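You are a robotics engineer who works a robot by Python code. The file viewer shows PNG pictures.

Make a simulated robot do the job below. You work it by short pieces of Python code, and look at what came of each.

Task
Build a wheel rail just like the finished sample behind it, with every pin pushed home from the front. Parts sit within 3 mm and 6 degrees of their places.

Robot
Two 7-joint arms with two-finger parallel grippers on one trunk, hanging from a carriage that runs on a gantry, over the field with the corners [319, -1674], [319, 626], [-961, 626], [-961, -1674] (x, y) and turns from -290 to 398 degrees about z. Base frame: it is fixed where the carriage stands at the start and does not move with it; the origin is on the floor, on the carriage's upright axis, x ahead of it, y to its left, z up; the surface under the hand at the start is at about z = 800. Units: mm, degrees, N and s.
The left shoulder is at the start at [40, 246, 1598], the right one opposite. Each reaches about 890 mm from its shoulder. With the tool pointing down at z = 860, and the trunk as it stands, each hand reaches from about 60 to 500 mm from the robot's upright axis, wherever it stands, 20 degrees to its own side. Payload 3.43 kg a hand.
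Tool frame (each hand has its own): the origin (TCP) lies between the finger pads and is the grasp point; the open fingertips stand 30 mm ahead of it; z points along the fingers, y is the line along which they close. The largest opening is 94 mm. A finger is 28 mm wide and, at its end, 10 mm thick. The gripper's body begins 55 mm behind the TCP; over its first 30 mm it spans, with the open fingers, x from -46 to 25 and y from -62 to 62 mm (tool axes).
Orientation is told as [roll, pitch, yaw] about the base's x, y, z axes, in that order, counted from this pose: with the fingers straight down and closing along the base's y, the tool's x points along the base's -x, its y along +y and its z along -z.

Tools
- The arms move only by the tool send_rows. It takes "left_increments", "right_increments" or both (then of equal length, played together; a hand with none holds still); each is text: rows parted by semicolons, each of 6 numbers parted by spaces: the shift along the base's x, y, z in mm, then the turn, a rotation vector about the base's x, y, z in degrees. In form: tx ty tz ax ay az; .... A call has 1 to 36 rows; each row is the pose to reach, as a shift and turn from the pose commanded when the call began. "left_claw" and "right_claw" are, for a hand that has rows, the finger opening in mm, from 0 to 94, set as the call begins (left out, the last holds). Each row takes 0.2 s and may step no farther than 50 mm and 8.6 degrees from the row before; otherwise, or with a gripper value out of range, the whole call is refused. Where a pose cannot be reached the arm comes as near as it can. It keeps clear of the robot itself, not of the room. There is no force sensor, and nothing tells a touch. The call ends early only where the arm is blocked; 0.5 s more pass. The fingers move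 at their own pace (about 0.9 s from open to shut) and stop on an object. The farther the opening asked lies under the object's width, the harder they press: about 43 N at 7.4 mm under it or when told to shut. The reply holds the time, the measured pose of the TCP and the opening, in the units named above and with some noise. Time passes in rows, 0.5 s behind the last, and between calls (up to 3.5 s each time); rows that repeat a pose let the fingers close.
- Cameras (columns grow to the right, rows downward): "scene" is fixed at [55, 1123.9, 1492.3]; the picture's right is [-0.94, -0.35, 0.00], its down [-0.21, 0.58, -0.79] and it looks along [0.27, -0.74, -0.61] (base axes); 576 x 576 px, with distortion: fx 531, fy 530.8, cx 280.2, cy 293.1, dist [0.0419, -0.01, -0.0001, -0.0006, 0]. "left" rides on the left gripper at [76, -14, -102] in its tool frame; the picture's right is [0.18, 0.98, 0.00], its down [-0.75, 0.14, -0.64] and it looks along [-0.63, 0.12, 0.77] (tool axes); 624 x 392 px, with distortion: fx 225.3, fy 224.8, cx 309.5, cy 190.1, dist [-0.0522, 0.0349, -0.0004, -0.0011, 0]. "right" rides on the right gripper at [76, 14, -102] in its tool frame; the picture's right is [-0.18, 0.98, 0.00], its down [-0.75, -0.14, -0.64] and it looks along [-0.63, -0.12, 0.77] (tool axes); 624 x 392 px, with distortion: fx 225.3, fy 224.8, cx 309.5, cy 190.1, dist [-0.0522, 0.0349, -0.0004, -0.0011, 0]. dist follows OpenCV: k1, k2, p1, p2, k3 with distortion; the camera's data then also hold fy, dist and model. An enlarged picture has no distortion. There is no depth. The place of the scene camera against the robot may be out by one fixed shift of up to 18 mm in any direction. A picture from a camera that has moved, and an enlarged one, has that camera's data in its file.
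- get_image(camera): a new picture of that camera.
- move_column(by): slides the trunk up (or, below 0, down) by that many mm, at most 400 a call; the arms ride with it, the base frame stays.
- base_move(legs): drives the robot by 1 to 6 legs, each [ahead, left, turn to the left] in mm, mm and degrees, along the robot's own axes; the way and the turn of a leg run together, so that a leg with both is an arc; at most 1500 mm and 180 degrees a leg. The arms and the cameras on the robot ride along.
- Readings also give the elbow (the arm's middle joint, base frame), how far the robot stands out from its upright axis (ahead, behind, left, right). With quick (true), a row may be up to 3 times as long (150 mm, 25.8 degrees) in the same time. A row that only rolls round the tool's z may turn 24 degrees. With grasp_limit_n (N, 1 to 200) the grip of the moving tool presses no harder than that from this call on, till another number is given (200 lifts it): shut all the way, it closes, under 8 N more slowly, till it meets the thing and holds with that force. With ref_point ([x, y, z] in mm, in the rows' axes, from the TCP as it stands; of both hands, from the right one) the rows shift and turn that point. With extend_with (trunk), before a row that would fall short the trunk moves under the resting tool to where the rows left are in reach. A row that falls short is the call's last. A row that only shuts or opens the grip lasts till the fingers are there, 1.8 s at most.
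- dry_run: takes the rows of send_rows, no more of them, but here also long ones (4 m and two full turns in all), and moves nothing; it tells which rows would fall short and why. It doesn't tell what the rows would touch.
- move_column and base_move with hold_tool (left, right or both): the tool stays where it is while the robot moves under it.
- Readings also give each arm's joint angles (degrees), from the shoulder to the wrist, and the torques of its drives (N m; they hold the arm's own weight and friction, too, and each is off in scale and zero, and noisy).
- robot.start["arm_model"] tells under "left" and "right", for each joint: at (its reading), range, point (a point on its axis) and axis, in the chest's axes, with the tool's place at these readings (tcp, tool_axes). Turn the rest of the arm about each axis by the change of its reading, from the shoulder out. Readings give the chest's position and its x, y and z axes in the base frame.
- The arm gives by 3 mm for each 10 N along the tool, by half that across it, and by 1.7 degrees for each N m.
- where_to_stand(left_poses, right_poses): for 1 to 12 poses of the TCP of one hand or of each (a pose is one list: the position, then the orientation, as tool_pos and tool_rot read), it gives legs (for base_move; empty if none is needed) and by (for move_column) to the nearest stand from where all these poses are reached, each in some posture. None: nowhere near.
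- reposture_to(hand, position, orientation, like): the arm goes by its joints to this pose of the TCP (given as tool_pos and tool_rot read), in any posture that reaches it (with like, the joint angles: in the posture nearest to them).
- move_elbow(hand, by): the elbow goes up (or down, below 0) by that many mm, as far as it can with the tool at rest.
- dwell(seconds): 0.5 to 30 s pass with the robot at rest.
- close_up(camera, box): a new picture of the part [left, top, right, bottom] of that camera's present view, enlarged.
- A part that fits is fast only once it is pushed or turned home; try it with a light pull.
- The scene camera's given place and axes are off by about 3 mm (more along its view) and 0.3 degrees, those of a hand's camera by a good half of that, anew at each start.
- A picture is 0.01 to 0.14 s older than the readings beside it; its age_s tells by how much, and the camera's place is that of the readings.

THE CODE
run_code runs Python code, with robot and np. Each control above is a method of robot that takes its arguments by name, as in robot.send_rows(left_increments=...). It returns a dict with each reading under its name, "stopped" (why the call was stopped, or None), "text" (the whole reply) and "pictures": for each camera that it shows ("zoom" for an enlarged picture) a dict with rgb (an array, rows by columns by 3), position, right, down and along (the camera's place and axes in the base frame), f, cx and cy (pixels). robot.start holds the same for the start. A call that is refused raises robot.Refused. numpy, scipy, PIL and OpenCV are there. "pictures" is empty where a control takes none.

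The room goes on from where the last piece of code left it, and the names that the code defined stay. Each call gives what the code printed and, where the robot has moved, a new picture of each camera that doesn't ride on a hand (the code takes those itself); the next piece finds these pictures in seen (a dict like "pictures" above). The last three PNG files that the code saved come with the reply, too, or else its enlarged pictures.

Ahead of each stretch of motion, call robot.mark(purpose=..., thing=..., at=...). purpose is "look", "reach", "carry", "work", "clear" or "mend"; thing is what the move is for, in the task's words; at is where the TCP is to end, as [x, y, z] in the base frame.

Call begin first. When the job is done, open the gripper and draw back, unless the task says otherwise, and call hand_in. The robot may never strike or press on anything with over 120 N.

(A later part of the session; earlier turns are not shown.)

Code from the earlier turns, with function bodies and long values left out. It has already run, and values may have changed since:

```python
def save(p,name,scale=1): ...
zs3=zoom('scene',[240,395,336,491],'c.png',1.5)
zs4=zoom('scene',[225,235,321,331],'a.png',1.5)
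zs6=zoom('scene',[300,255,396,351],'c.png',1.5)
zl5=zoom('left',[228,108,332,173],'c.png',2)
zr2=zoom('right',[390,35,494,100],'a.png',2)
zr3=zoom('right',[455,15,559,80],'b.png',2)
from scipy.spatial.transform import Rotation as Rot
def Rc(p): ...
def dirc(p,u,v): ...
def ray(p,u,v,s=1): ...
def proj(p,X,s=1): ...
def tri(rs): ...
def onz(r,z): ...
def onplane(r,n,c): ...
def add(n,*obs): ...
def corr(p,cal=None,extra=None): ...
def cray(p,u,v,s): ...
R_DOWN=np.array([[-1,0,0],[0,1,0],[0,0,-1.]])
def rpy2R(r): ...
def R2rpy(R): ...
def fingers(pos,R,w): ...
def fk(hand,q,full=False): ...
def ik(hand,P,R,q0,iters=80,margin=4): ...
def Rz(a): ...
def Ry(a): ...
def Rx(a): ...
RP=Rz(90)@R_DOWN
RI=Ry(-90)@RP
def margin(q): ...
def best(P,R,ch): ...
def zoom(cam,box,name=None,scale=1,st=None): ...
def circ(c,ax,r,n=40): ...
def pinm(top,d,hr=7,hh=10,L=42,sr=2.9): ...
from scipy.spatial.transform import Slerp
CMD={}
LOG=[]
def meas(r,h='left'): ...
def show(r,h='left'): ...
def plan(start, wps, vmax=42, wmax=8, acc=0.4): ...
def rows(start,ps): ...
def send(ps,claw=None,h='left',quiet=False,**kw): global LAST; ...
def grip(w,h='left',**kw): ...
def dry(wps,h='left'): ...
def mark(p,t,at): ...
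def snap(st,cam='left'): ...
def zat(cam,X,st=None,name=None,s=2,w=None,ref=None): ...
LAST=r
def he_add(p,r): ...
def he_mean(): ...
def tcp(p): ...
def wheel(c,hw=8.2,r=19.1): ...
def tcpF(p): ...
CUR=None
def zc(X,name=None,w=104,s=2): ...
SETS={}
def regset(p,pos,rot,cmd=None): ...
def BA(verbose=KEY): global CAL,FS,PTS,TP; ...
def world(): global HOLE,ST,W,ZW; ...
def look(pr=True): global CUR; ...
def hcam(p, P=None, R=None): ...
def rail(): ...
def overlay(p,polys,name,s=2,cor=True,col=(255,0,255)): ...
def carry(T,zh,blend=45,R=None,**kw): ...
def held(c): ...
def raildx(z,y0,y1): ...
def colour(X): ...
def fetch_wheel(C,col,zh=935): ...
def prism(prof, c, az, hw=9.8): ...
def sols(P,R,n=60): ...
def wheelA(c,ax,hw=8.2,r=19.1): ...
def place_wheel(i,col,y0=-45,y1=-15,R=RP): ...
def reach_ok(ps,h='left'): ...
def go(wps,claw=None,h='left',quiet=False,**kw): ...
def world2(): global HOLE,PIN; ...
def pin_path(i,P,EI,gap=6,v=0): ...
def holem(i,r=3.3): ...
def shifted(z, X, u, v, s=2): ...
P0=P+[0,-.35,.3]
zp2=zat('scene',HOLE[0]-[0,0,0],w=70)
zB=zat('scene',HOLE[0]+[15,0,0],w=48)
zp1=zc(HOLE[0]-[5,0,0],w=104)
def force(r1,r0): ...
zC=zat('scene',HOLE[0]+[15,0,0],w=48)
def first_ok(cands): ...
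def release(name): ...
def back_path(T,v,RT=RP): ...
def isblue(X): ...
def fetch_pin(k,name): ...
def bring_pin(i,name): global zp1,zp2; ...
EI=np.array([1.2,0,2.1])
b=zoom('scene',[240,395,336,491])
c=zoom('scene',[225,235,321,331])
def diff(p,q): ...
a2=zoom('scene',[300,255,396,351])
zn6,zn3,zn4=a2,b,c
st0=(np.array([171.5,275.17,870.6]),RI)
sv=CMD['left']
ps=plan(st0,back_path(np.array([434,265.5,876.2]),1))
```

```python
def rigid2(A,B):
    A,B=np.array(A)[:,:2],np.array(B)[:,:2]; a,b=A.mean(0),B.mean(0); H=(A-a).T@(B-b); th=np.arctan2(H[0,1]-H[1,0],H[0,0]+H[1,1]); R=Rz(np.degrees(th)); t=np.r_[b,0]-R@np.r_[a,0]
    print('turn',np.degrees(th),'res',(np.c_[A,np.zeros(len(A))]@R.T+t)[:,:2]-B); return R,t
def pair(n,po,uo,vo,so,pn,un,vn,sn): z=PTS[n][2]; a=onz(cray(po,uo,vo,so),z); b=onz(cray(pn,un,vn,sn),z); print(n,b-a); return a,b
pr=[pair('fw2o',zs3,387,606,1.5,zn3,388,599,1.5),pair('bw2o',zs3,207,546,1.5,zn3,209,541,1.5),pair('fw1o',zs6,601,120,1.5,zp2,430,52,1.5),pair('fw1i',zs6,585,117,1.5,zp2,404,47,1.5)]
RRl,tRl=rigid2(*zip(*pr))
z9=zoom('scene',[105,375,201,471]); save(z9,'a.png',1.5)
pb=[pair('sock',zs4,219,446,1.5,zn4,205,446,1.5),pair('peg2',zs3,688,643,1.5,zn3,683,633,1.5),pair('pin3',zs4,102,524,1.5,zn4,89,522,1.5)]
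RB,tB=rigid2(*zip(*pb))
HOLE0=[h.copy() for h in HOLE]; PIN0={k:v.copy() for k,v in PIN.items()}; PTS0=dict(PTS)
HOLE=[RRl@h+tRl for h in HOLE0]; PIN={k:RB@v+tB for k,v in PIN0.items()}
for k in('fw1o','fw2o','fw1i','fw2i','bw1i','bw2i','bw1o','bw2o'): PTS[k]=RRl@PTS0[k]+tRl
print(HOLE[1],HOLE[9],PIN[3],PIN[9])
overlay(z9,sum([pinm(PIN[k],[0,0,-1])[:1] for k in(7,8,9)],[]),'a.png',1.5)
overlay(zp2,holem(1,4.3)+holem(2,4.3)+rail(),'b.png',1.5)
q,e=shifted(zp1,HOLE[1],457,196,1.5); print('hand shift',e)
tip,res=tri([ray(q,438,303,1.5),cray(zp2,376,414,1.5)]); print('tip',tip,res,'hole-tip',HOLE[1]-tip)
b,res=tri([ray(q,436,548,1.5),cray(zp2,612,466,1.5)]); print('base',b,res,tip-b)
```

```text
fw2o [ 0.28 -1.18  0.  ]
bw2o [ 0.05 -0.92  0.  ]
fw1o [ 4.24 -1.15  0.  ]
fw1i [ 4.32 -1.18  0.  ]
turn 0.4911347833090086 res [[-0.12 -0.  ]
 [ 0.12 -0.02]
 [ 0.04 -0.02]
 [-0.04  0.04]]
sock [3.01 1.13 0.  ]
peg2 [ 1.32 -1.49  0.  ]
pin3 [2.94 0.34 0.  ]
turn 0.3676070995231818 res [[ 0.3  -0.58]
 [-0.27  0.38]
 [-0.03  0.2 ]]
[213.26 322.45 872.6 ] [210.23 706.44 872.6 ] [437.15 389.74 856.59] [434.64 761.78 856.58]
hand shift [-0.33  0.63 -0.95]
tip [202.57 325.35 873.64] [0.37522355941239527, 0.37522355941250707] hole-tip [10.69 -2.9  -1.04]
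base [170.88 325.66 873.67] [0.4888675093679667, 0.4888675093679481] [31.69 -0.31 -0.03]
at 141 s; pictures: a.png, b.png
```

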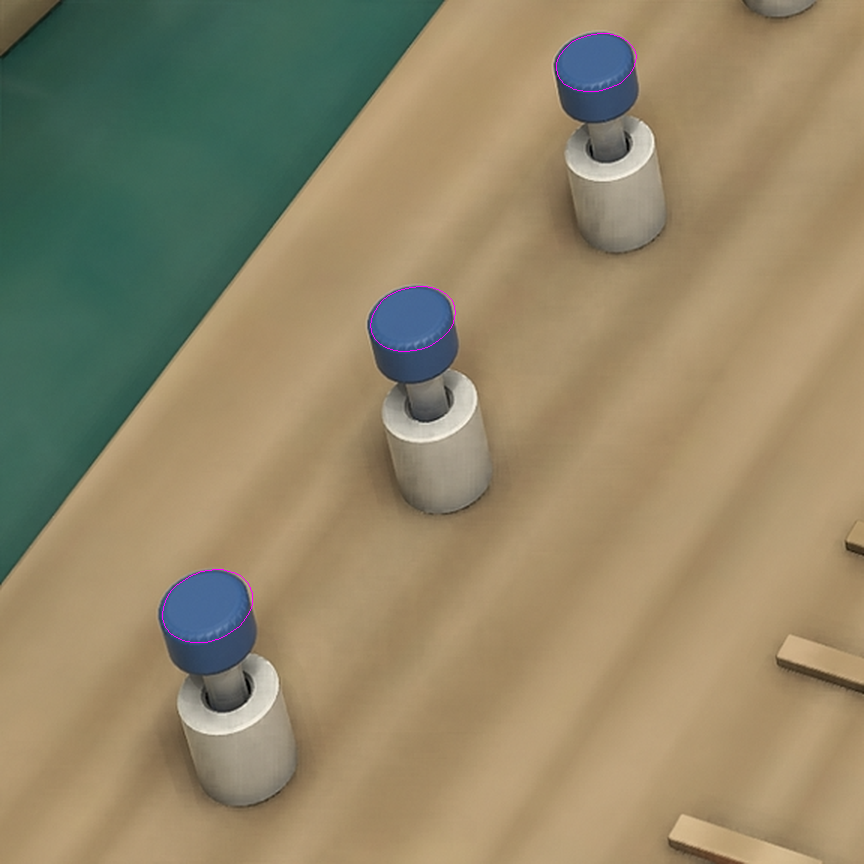

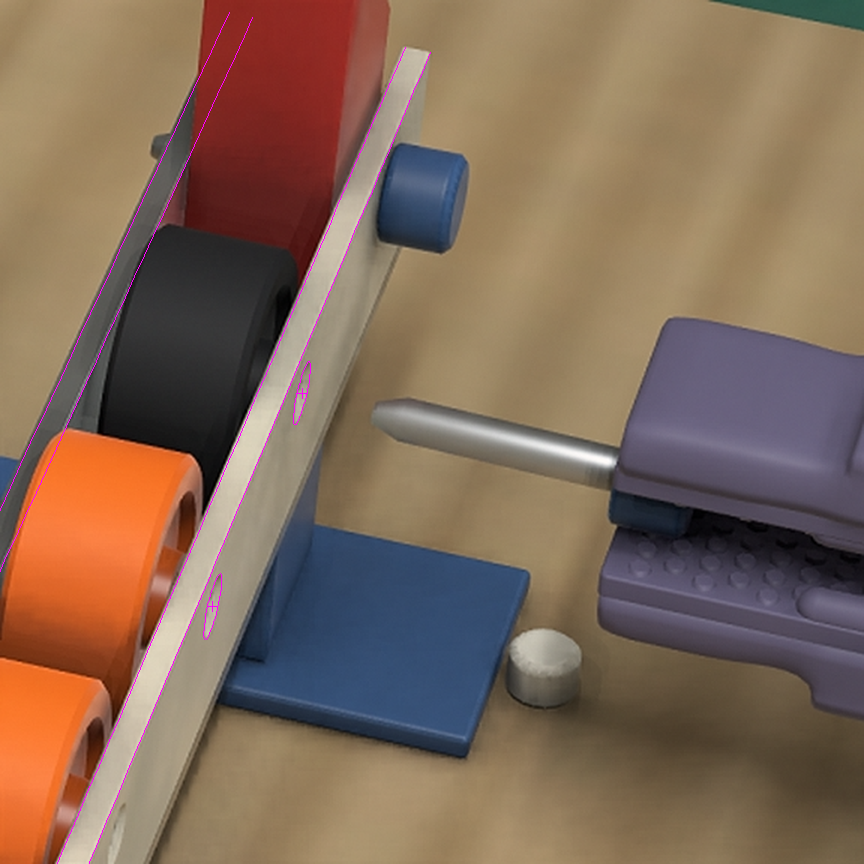

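```python
AX=RRl@np.array([1.,0,0])
def insert(i,d,name,dyaw=0.,R0=None,reach=64.,push=6.5,pull=6.):
    P,Rn=CMD['left']; R=Rz(dyaw)@Rn; tipv=Rn@np.array([0,0,reach]) if R0 is None else R0
    B=P+d-(Rz(dyaw)@tipv-tipv)      # command with the tip at the hole's mouth
    gap=d[0]; mark('work',name,B+AX*32.7+[0,0,2])
    go([(B-AX*min(3.5,gap*.5),R,1.5,5),(B+AX*15,R,0,7)],quiet=True); e1=np.array(LAST['left_tool_pos'])-CMD['left'][0]; r1=LAST; print('half',e1)
    if e1[0]<-6: raise RuntimeError('pin blocked')
    go([(B+AX*(32.7+push),R,0,7)],quiet=True); e2=np.array(LAST['left_tool_pos'])-CMD['left'][0]; print('push',e2,force(LAST,r1)[0]); x2=LAST['left_tool_pos'][0]
    zA=zat('scene',HOLE[i]+[12,0,0],w=48)
    if e2[0]<-9: save(zA,'a.png',1.5); raise RuntimeError('pin not home')
    go([(B+AX*(32.7-pull),R,0,7)],quiet=True); e3=np.array(LAST['left_tool_pos'])-CMD['left'][0]; print('pull',e3,force(LAST,r1)[0],'came back',x2-LAST['left_tool_pos'][0])
    zB=zat('scene',HOLE[i]+[12,0,0],w=48); save(np.hstack([zA['rgb'],zB['rgb']]),'a.png',1.3)
insert(1,np.array([10.7,-2.9,-1.1]),'second pin',.7)
```

```text
half [-0.5   0.13  3.4 ]
push [-5.8   1.83  3.  ] [10.34 -2.18 -5.97]
pull [5.8  1.03 4.3 ] [-7.24 -1.25 -1.08] came back 0.9000000000000057
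at 144 s; pictures: scene, a.png
```

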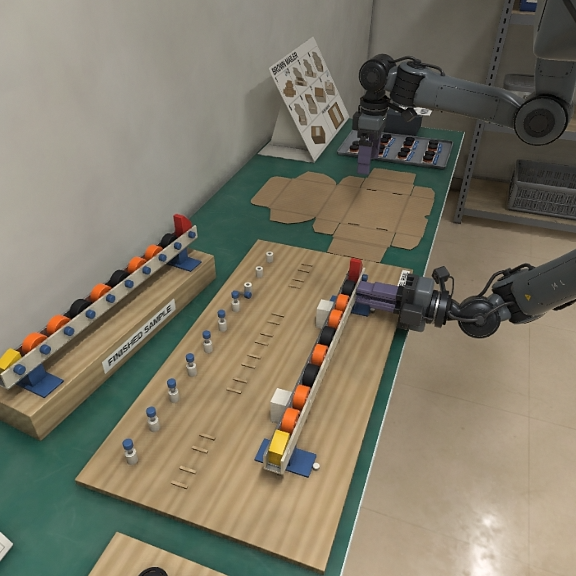

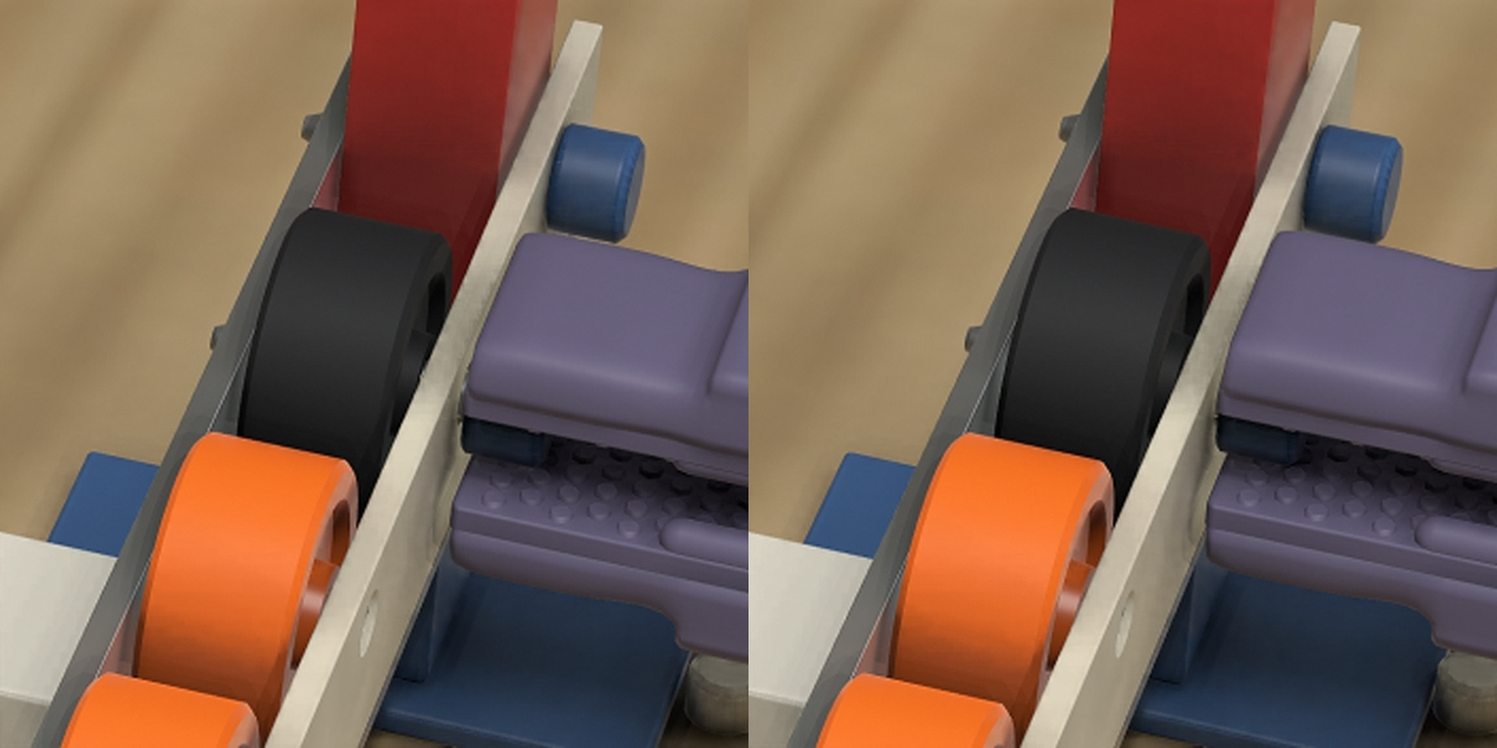

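```python
zB=zat('scene',HOLE[1]+[20,-20,0],w=40); save(zB,'a.png',2)
look(False); z=zc(HOLE[1]-[3,0,0],w=80); save(np.clip((z['rgb']/255.)**.6*255,0,255).astype(np.uint8),'b.png',2)
```

```text
at 144 s; pictures: a.png, b.png
```

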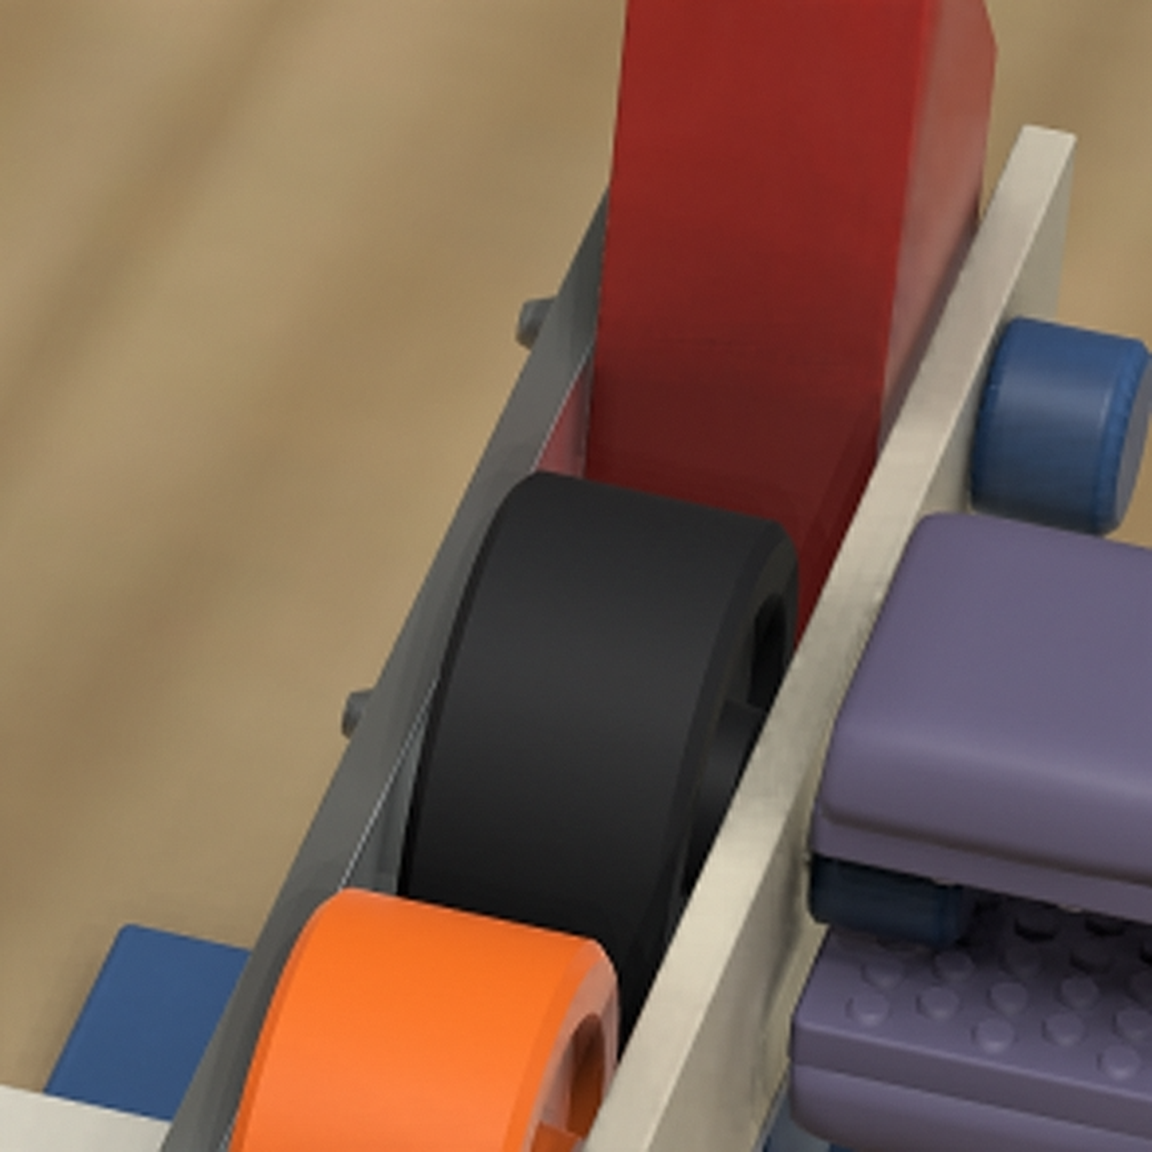

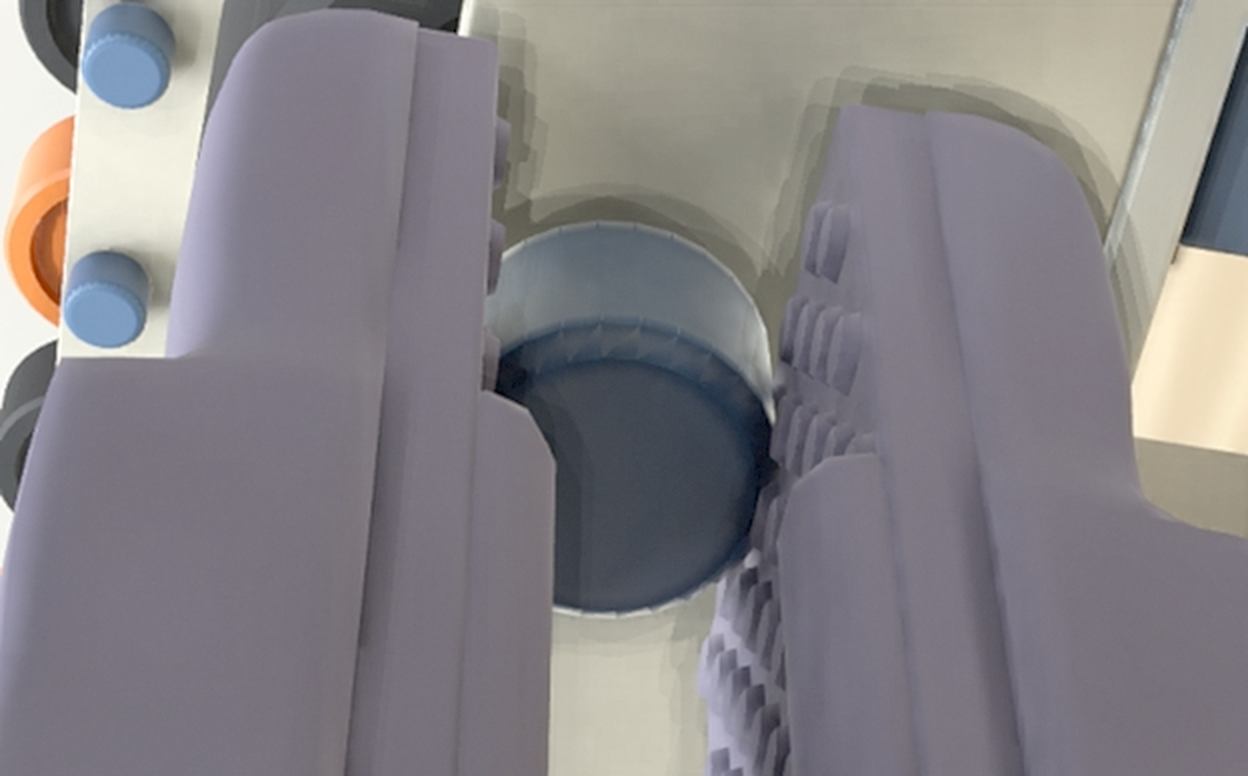

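```python
c=onz(cray(zB,1076,136,2),ZW); print('corner',c,c-PTS['fw1o'])
for i,u,v in[(0,519,322),(1,345,712)]:
    X=onz(cray(zB,u,v,2),872.6); Y=onplane(cray(zB,u,v,2),[0,1,0],HOLE[i]+AX*33); print(i,X,(X-HOLE[i])@AX,Y,(Y-HOLE[i])@AX)
overlay(zB,pinm(HOLE[0]-AX*10,AX,hh=9.3,L=43)+pinm(HOLE[1]-AX*10,AX,hh=9.3,L=43)+rail(),'a.png',2)
```

```text
corner [212.75 250.31 880.65] [-1.08 -0.12  0.  ]
0 [245.61 274.33 872.6 ] 31.968544554820525 [245.52 274.73 872.89] 31.887089008034604
1 [244.83 322.07 872.6 ] 31.57224413138841 [244.69 322.73 873.1 ] 31.430263138438054
at 144 s; pictures: a.png
```

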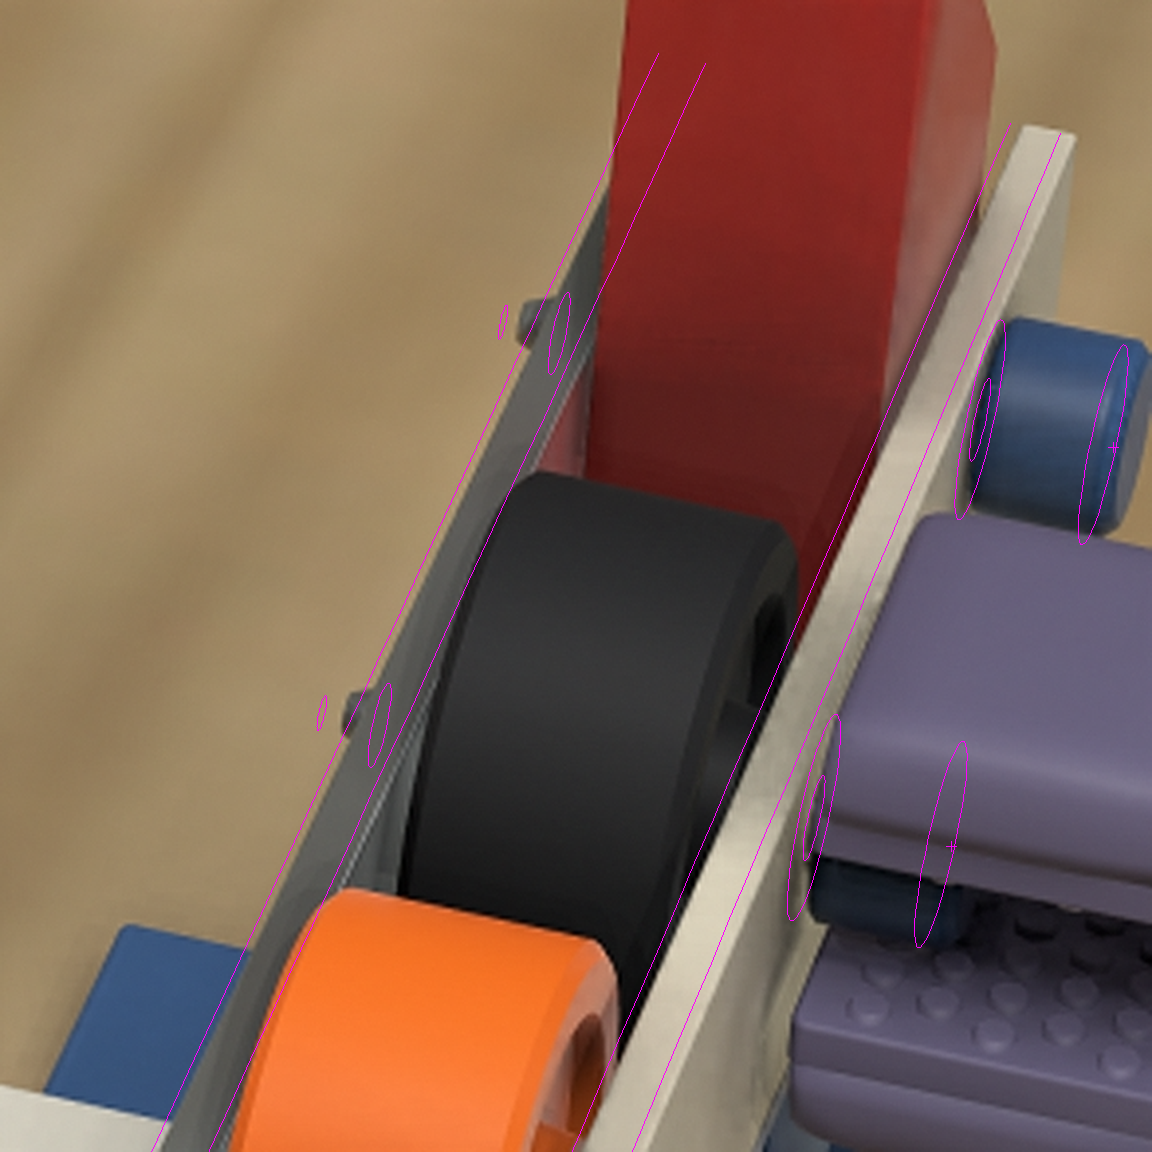

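```python
P,R=CMD['left']; r0=LAST; mark('work','second pin',HOLE[1]-[31,0,0])
go([(P+AX*17,R,0,7)]); print(force(LAST,LOG[-4][1])[0])
zC=zat('scene',HOLE[1]+[20,-20,0],w=40); overlay(zC,pinm(HOLE[0]-AX*10,AX,hh=9.3,L=43)+pinm(HOLE[1]-AX*10,AX,hh=9.3,L=43)+rail(),'a.png',2)
```

```text
t=145.1 left P=[181.4 320.5 872.6] rot=[-90.4, -0.3, 90.7] w=12.3 q=[-26.1, 7.3, -42.6, 67.6, 58.7, 40.1, 119.5] chest=[-73.2, 174.5, 1450.1] stopped=None | err=[-10.4    0.19   3.2 ] [ 0.3 -0.4 -0. ]
[ 14.7   -2.88 -10.87]
at 145 s; pictures: scene, a.png
```

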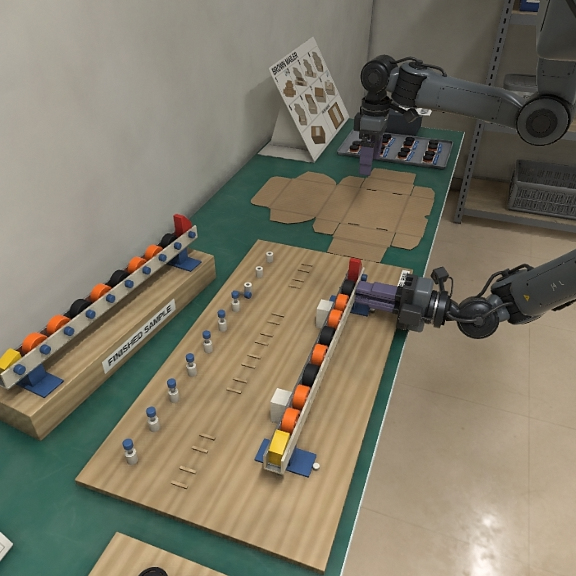

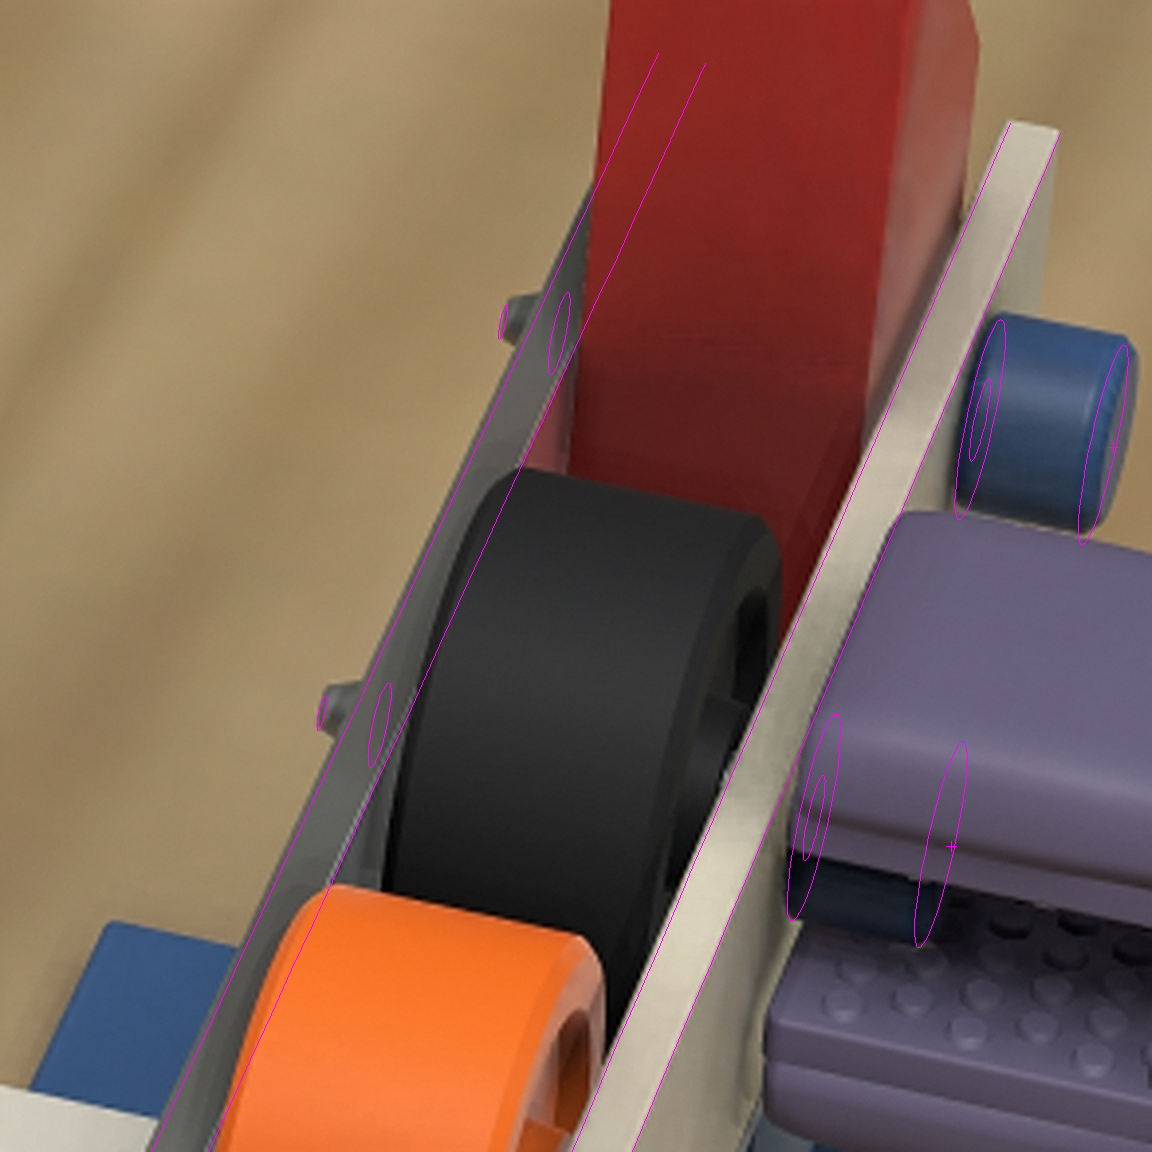

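```python
P,R=CMD['left']; go([(P-AX*16,R,0,8)])
def hray(z,u,v,s): return ray(hcam(z),u,v,s)
hd,res=tri([hray(zl5,1023,622,2),cray(zr3,583,488,2),cray(zs4,231,543,1.5)]); print(hd,res)
tp,res=tri([cray(zr2,1128,608,2),cray(zs4,85,507,1.5)]); print(tp,res,np.linalg.norm(tp-hd))
hd=RB@hd+tB; tp=RB@tp+tB; dl=(tp-hd)/np.linalg.norm(tp-hd); print(hd,tp,dl,np.degrees([np.arctan2(dl[1],dl[0]),np.arcsin(dl[2])]))
z=zat('scene',(hd+tp)/2,w=48); overlay(z,pinm(hd,dl,hh=9.3,L=43),'b.png',2)
zC=zat('scene',HOLE[1]+[20,-20,0],w=40); overlay(zC,pinm(HOLE[0]-AX*10,AX,hh=9.3,L=43)+pinm(HOLE[1]-AX*10,AX,hh=9.3,L=43)+rail(),'a.png',1.3)
```

```text
t=146.0 left P=[181.4 320.8 873.5] rot=[-89.8, -0.2, 90.7] w=12.3 q=[-26.3, 8.1, -44.1, 68.0, 60.1, 38.8, 120.2] chest=[-71.2, 174.4, 1449.6] stopped=None | err=[5.6  0.62 4.1 ] [0.2 0.2 0. ]
[423.19 346.02 822.7 ] [0.029648877298594483, 0.5229053878590867, 0.5066977990254872]
[464.25 337.98 816.57] [0.08302296476296225, 0.08302296476293888] 42.287801110910976
[426.38 346.49 822.7 ] [467.49 338.71 816.57] [ 0.97 -0.18 -0.14] [-10.71  -8.33]
at 146 s; pictures: scene, b.png, a.png
```

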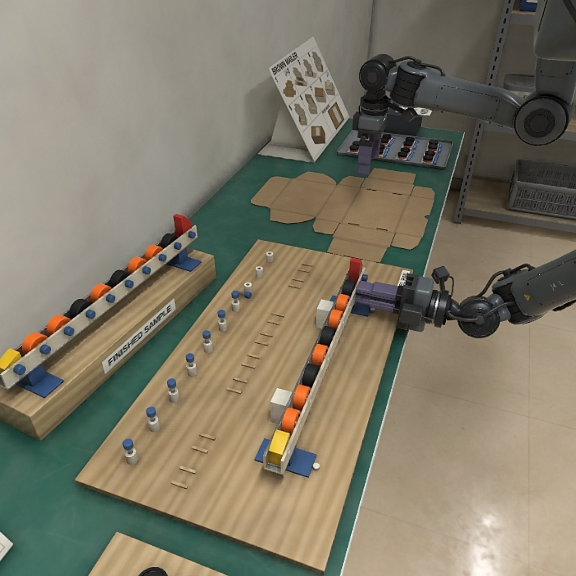

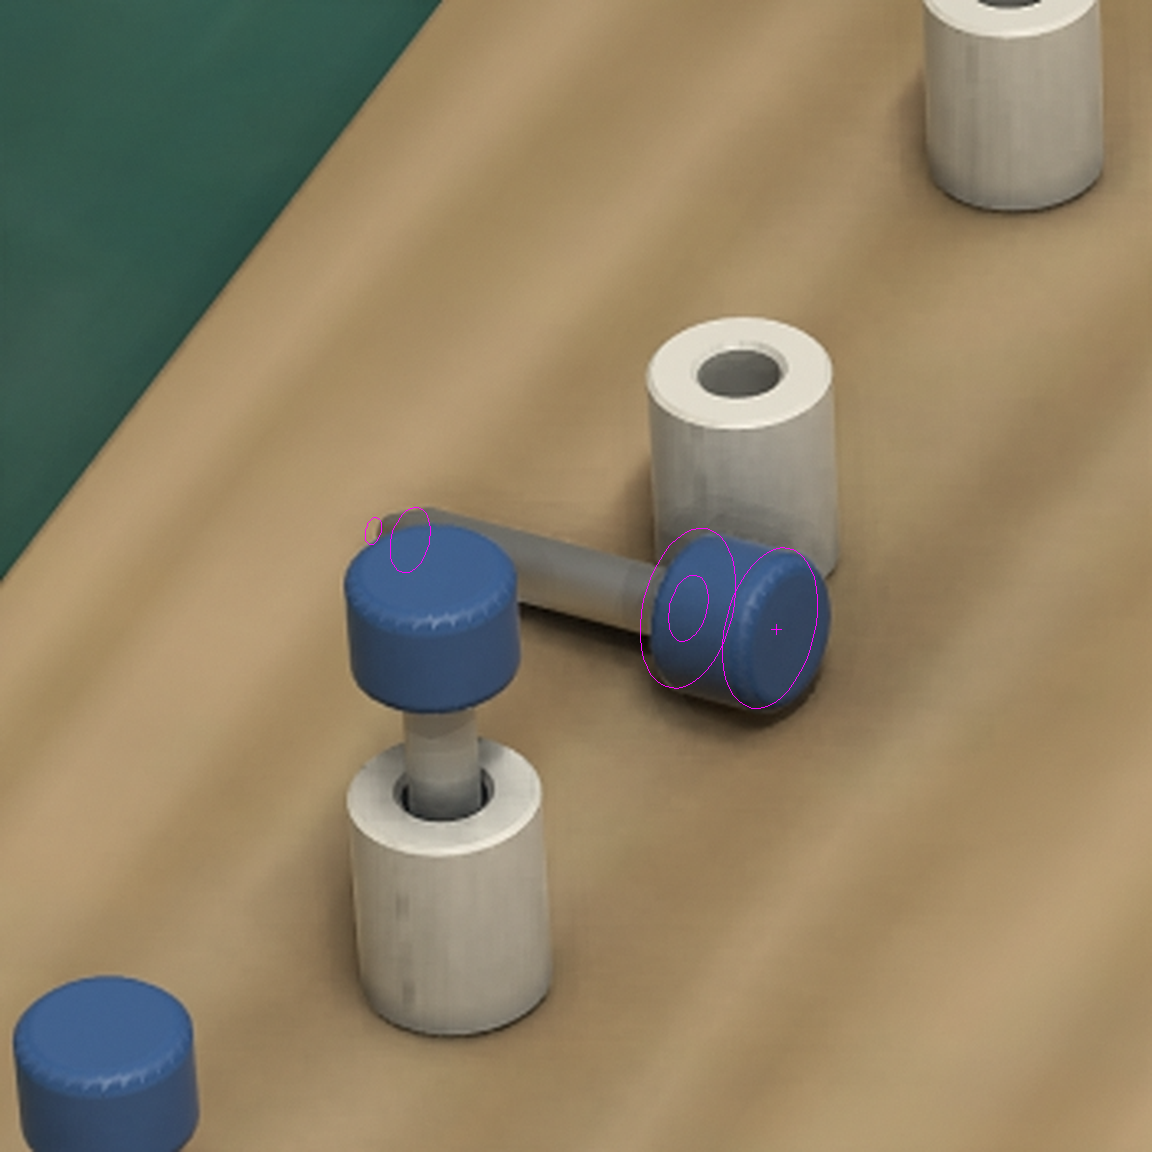

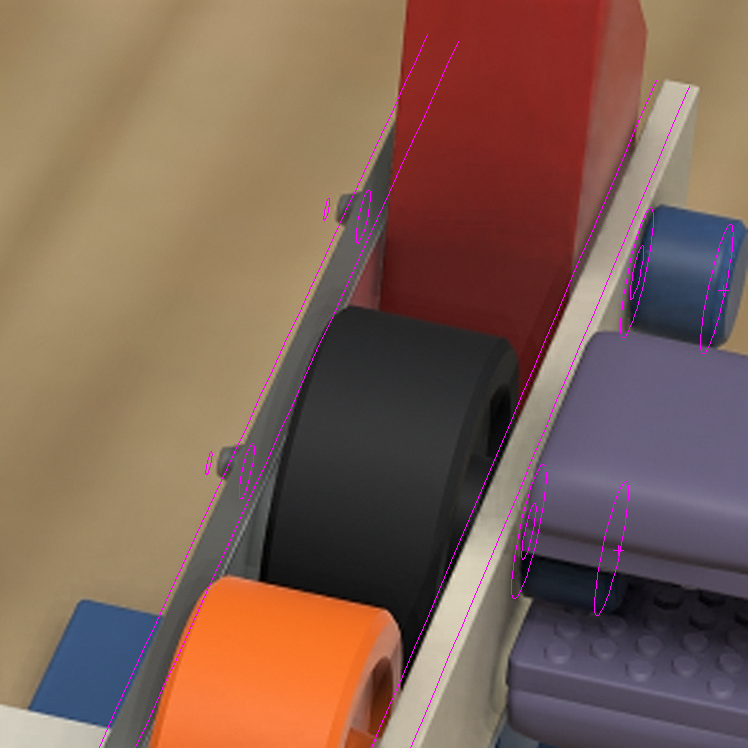

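```python
def box_pts(x,y,z,st=7):
    g=[np.linspace(a,b,max(2,int(abs(b-a)/st)+2)) for a,b in(x,y,z)]; G=np.array(np.meshgrid(*g,indexing='ij')).reshape(3,-1).T
    return G[((G==[x[0],y[0],z[0]])|(G==[x[1],y[1],z[1]])).any(1)]
def hand_pts(w,pin=None):
    L=[box_pts((-25,25),(-50,50),(-112,-55),10),box_pts((-47,-25),(-17,17),(-102,-58),10),box_pts((60,100),(-32,4),(-126,-86),10),box_pts((-42,42),(-42,42),(-235,-112),14)]
    for s in(-1,1): L+=[box_pts((-14,14),(s*w/2,s*(w/2+12)),(5,30),5),box_pts((-15,15),(s*w/2,s*(w/2+18)),(-55,5))]
    if pin is not None: L.append(np.linspace(pin[0],pin[1],10))
    return np.vstack(L)
DONE=[0,1]; STAND=[3,4,5,6,7,8,9]
def obstacles():
    O={'board':([122,125,700],[497,818,814]),'table':([101,-900,700],[720,1500,800]),'rail':([209.5,249,814],[243,732,881]),'wheels':([214,300,814],[238,725,892.5]),'red':([217,259,814],[239,291,917]),
       'stops':([238,330,814],[266,645,868]),'feet':([171,278,814],[270,703,821]),'sample':([520,240,800],[700,830,862]),'sample2':([555,280,800],[680,790,966])}
    for i in DONE: O['head%d'%i]=(HOLE[i]+[-11,-7,-7],HOLE[i]+[0,7,7])
    for k in range(10): O[('pin%d' if k in STAND else 'sock%d')%k]=([PIN[k][0]-8,PIN[k][1]-8,814],[PIN[k][0]+8,PIN[k][1]+8,857 if k in STAND else 834.5])
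    return O
def clear(wps,w,pin=None,skip=(),lim=14,pr=True):
    ps=[CMD['left']]+plan(CMD['left'],wps); n=len(ps); t=np.linspace(0,n-1,4*(n-1)+1); X=np.array([p[0] for p in ps]); sl=Slerp(np.arange(n),Rot.from_matrix(np.array([p[1] for p in ps])))
    Xi=np.array([np.interp(t,np.arange(n),X[:,k]) for k in range(3)]).T; Ri=sl(t).as_matrix(); Xs=np.array([np.convolve(np.r_[[Xi[0,k]]*3,Xi[:,k],[Xi[-1,k]]*3],np.ones(7)/7,'valid') for k in range(3)]).T
    hp=hand_pts(w,pin); A=np.concatenate([np.einsum('tij,nj->tni',Ri,hp)+(Z+[.5,0,2.3])[:,None] for Z in(Xi,Xs)],1); out={}
    for k,(lo,hi) in obstacles().items():
        if k in skip: continue
        d=np.linalg.norm(np.maximum(np.maximum(np.array(lo)-A,A-np.array(hi)),0),axis=2).min(1); d[:3]=np.where(d[:3]<lim,99,d[:3]) if d[0]<lim and d[4]>d[0] else d[:3]
        if d.min()<lim: out[k]=(round(float(d.min()),1),round(float(t[d.argmin()]),1))
    if pr: print('rows',n-1,'near:',out)
    return out
hd=hd-dl*.7; lyaw=np.degrees(np.arctan2(dl[1],dl[0])); RL=Rz(lyaw)@R_DOWN; dh=Rz(lyaw)@np.array([1.,0,0])
TL=np.r_[(hd+dh*(5.8-14))[:2],847.]; print(TL); E0=np.array([.3,0,2.6])
P,R=CMD['left']; y=P[1]
wpsL=[([154,y,P[2]],R,5,14),([146,y+5,935],Ry(-88)@RP,25),([215,y+15,962],Ry(-62)@Rz(65)@R_DOWN,30),([340,TL[1],935],Ry(-18)@Rz(15)@R_DOWN,40),(TL-E0+[0,0,52],RL,18),(TL-E0+[0,0,21],RL,0,12)]
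clear(wpsL,22); print(reach_ok(plan(CMD['left'],wpsL)))
```

```text
[417.64 348.15 847.  ]
rows 25 near: {'board': (10.0, 0.8), 'rail': (9.0, 0.8), 'wheels': (13.5, 0.8), 'head1': (3.6, 0.8), 'sock2': (3.2, 25.0), 'pin3': (8.6, 25.0)}
(True, 'every row is in reach')
at 146 s; pictures: scene
```

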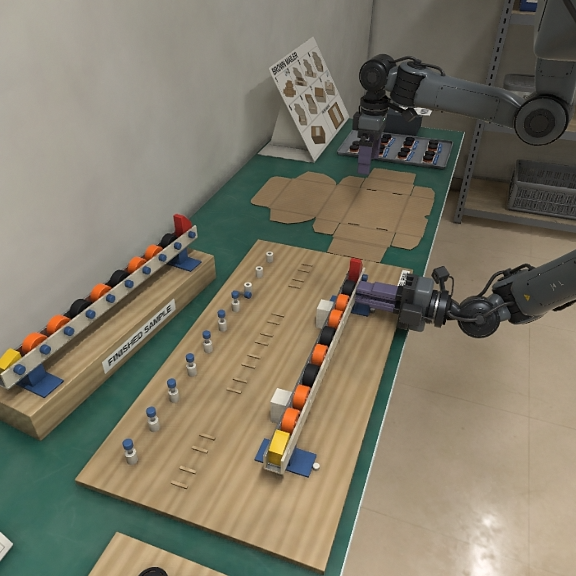

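```python
mark('clear','second pin',[156,y,873]); grip(22,quiet=True)
mark('reach','lying pin',TL); go(wpsL); look(); S=SETS[CUR['set']]
SK=np.r_[PIN[2][:2],834.2]; print(PIN[2],RB@PTS['sock']+tB)
zq1=zc(hd+[0,0,8],w=130); overlay(zq1,pinm(hd,dl,hh=9.3,L=43)[:2]+[circ(SK,[0,0,1],8)],'a.png',2)
zq2=zat('scene',hd+[0,0,15],w=70); overlay(zq2,fingers(S['P'],S['R'],23.5)+[circ(SK,[0,0,1],8)],'b.png',2)
```

```text
t=152.8 left P=[417.4 346.5 867.5] rot=[-0.2, 0.2, -10.7] w=22.5 q=[18.6, 5.6, -11.5, 65.2, -51.5, -78.4, 49.3] chest=[-71.5, 173.1, 1450.6] stopped=None | err=[ 0.06 -1.65  2.1 ] [-0.16  0.23  0.01]
L40 TCP [417.15 346.48 867.7 ] rpy [ -0.24   0.17 -10.7 ] minus cmd [-0.19 -1.67  2.3 ] [-0.2   0.22  0.01] w 22.5
[437.56 327.74 856.59] [437.45 327.69 834.14]
at 153 s; pictures: scene, a.png, b.png
```

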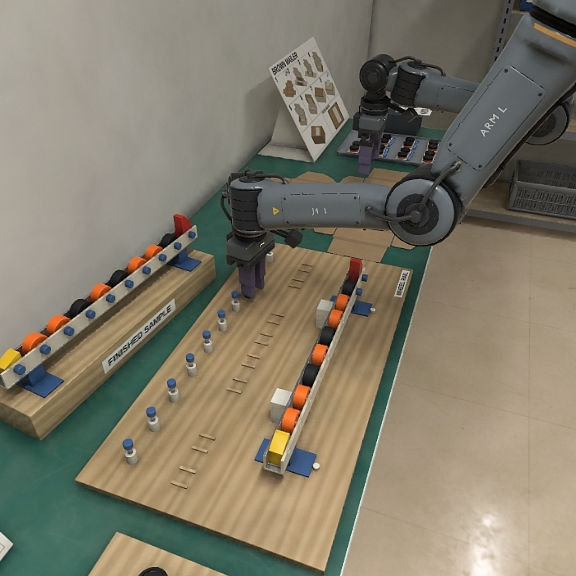

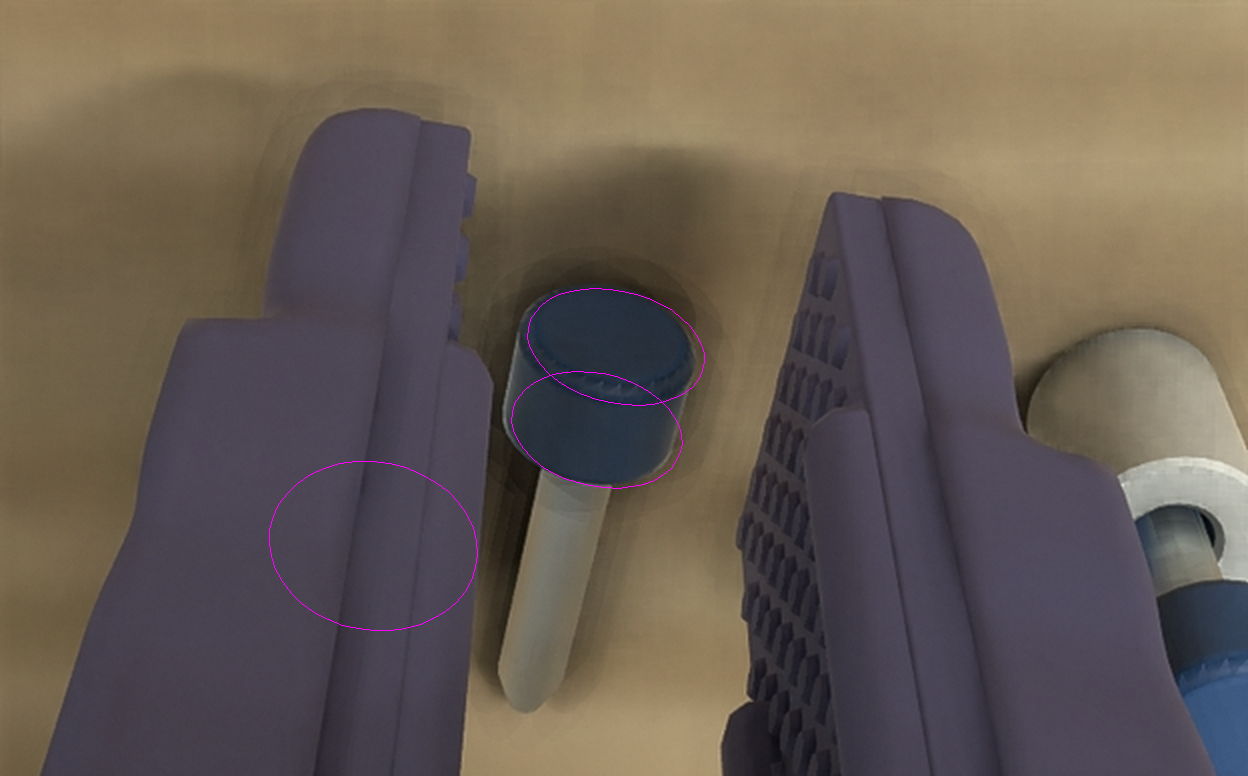

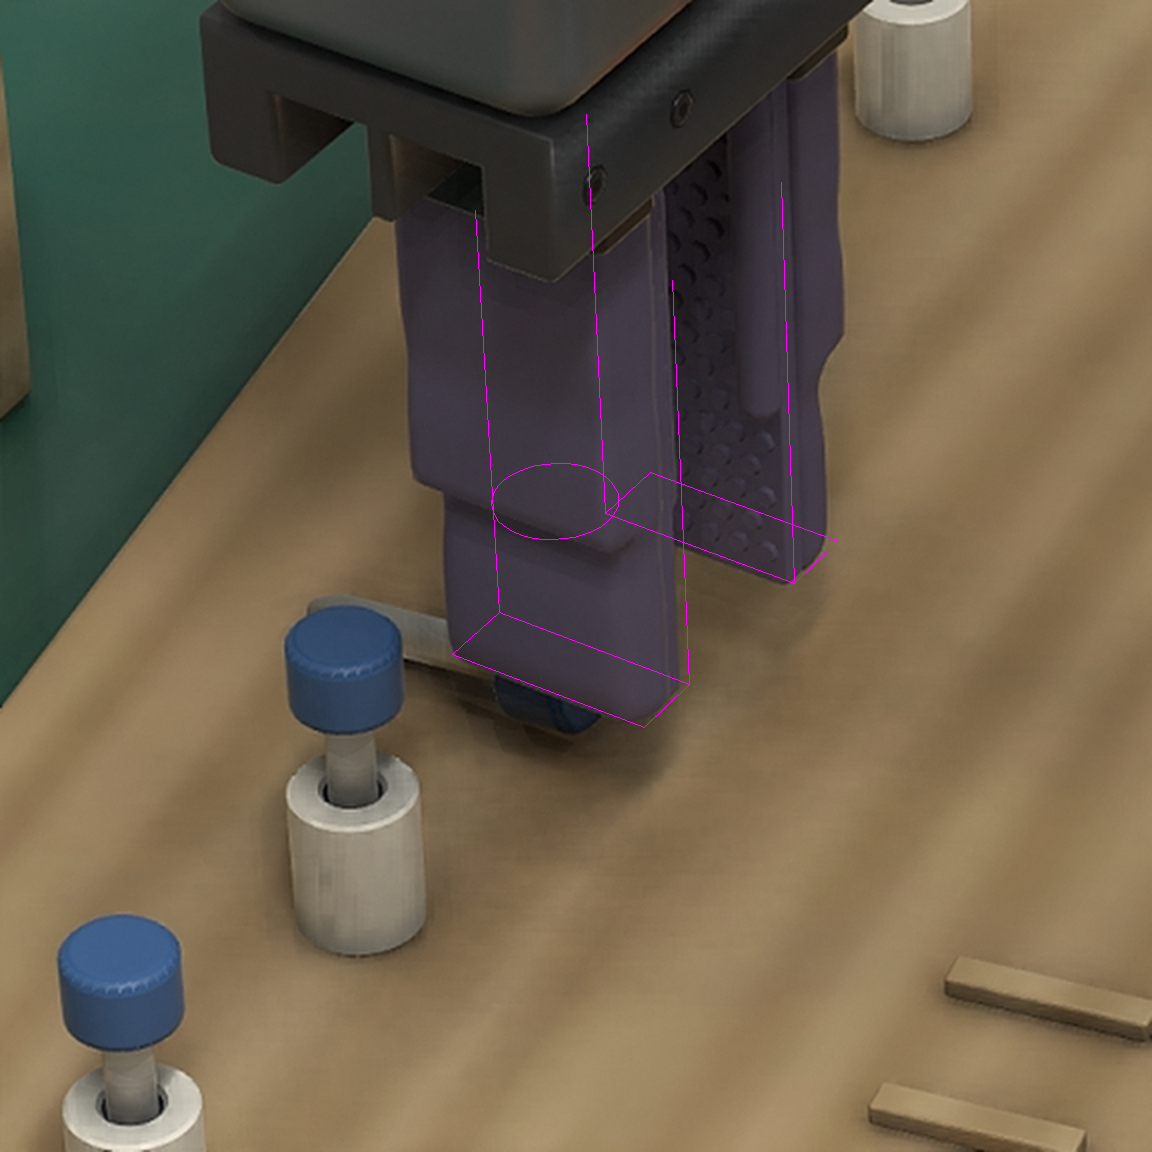

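```python
P=CMD['left'][0]; go([(P+[.25,.8,-20.5],RL,0,8)])
if LAST['left_tool_pos'][2]>850: raise RuntimeError('held up')
grip(0,grasp_limit_n=200); look(); S=SETS[CUR['set']]
zq1=zc(hd+[8,0,0],w=130); overlay(zq1,pinm(hd,dl,hh=9.3,L=43),'a.png',2)
zq2=zat('scene',hd+[0,0,15],w=70); overlay(zq2,pinm(hd,dl,hh=9.3,L=43),'b.png',1.5)
```

```text
t=153.8 left P=[419.  349.  847.8] rot=[-0.2, 0.2, -10.7] w=22.5 q=[19.8, 7.0, -15.5, 61.0, -47.2, -73.8, 47.7] chest=[-71.5, 173.0, 1450.6] stopped=None | err=[1.41 0.05 2.9 ] [-0.16  0.23  0.01]
t=154.5 left P=[419.  349.1 847.8] rot=[-0.2, 0.2, -10.7] w=12.7 q=[19.8, 7.0, -15.6, 61.0, -47.2, -73.8, 47.7] chest=[-71.5, 173.1, 1450.6] stopped=None | err=[1.41 0.15 2.9 ] [-0.16  0.23  0.01]
L41 TCP [418.   348.88 847.5 ] rpy [ -0.18   0.19 -10.73] minus cmd [ 0.4  -0.06  2.6 ] [-0.15  0.22 -0.02] w 12.7
at 155 s; pictures: scene, a.png, b.png
```

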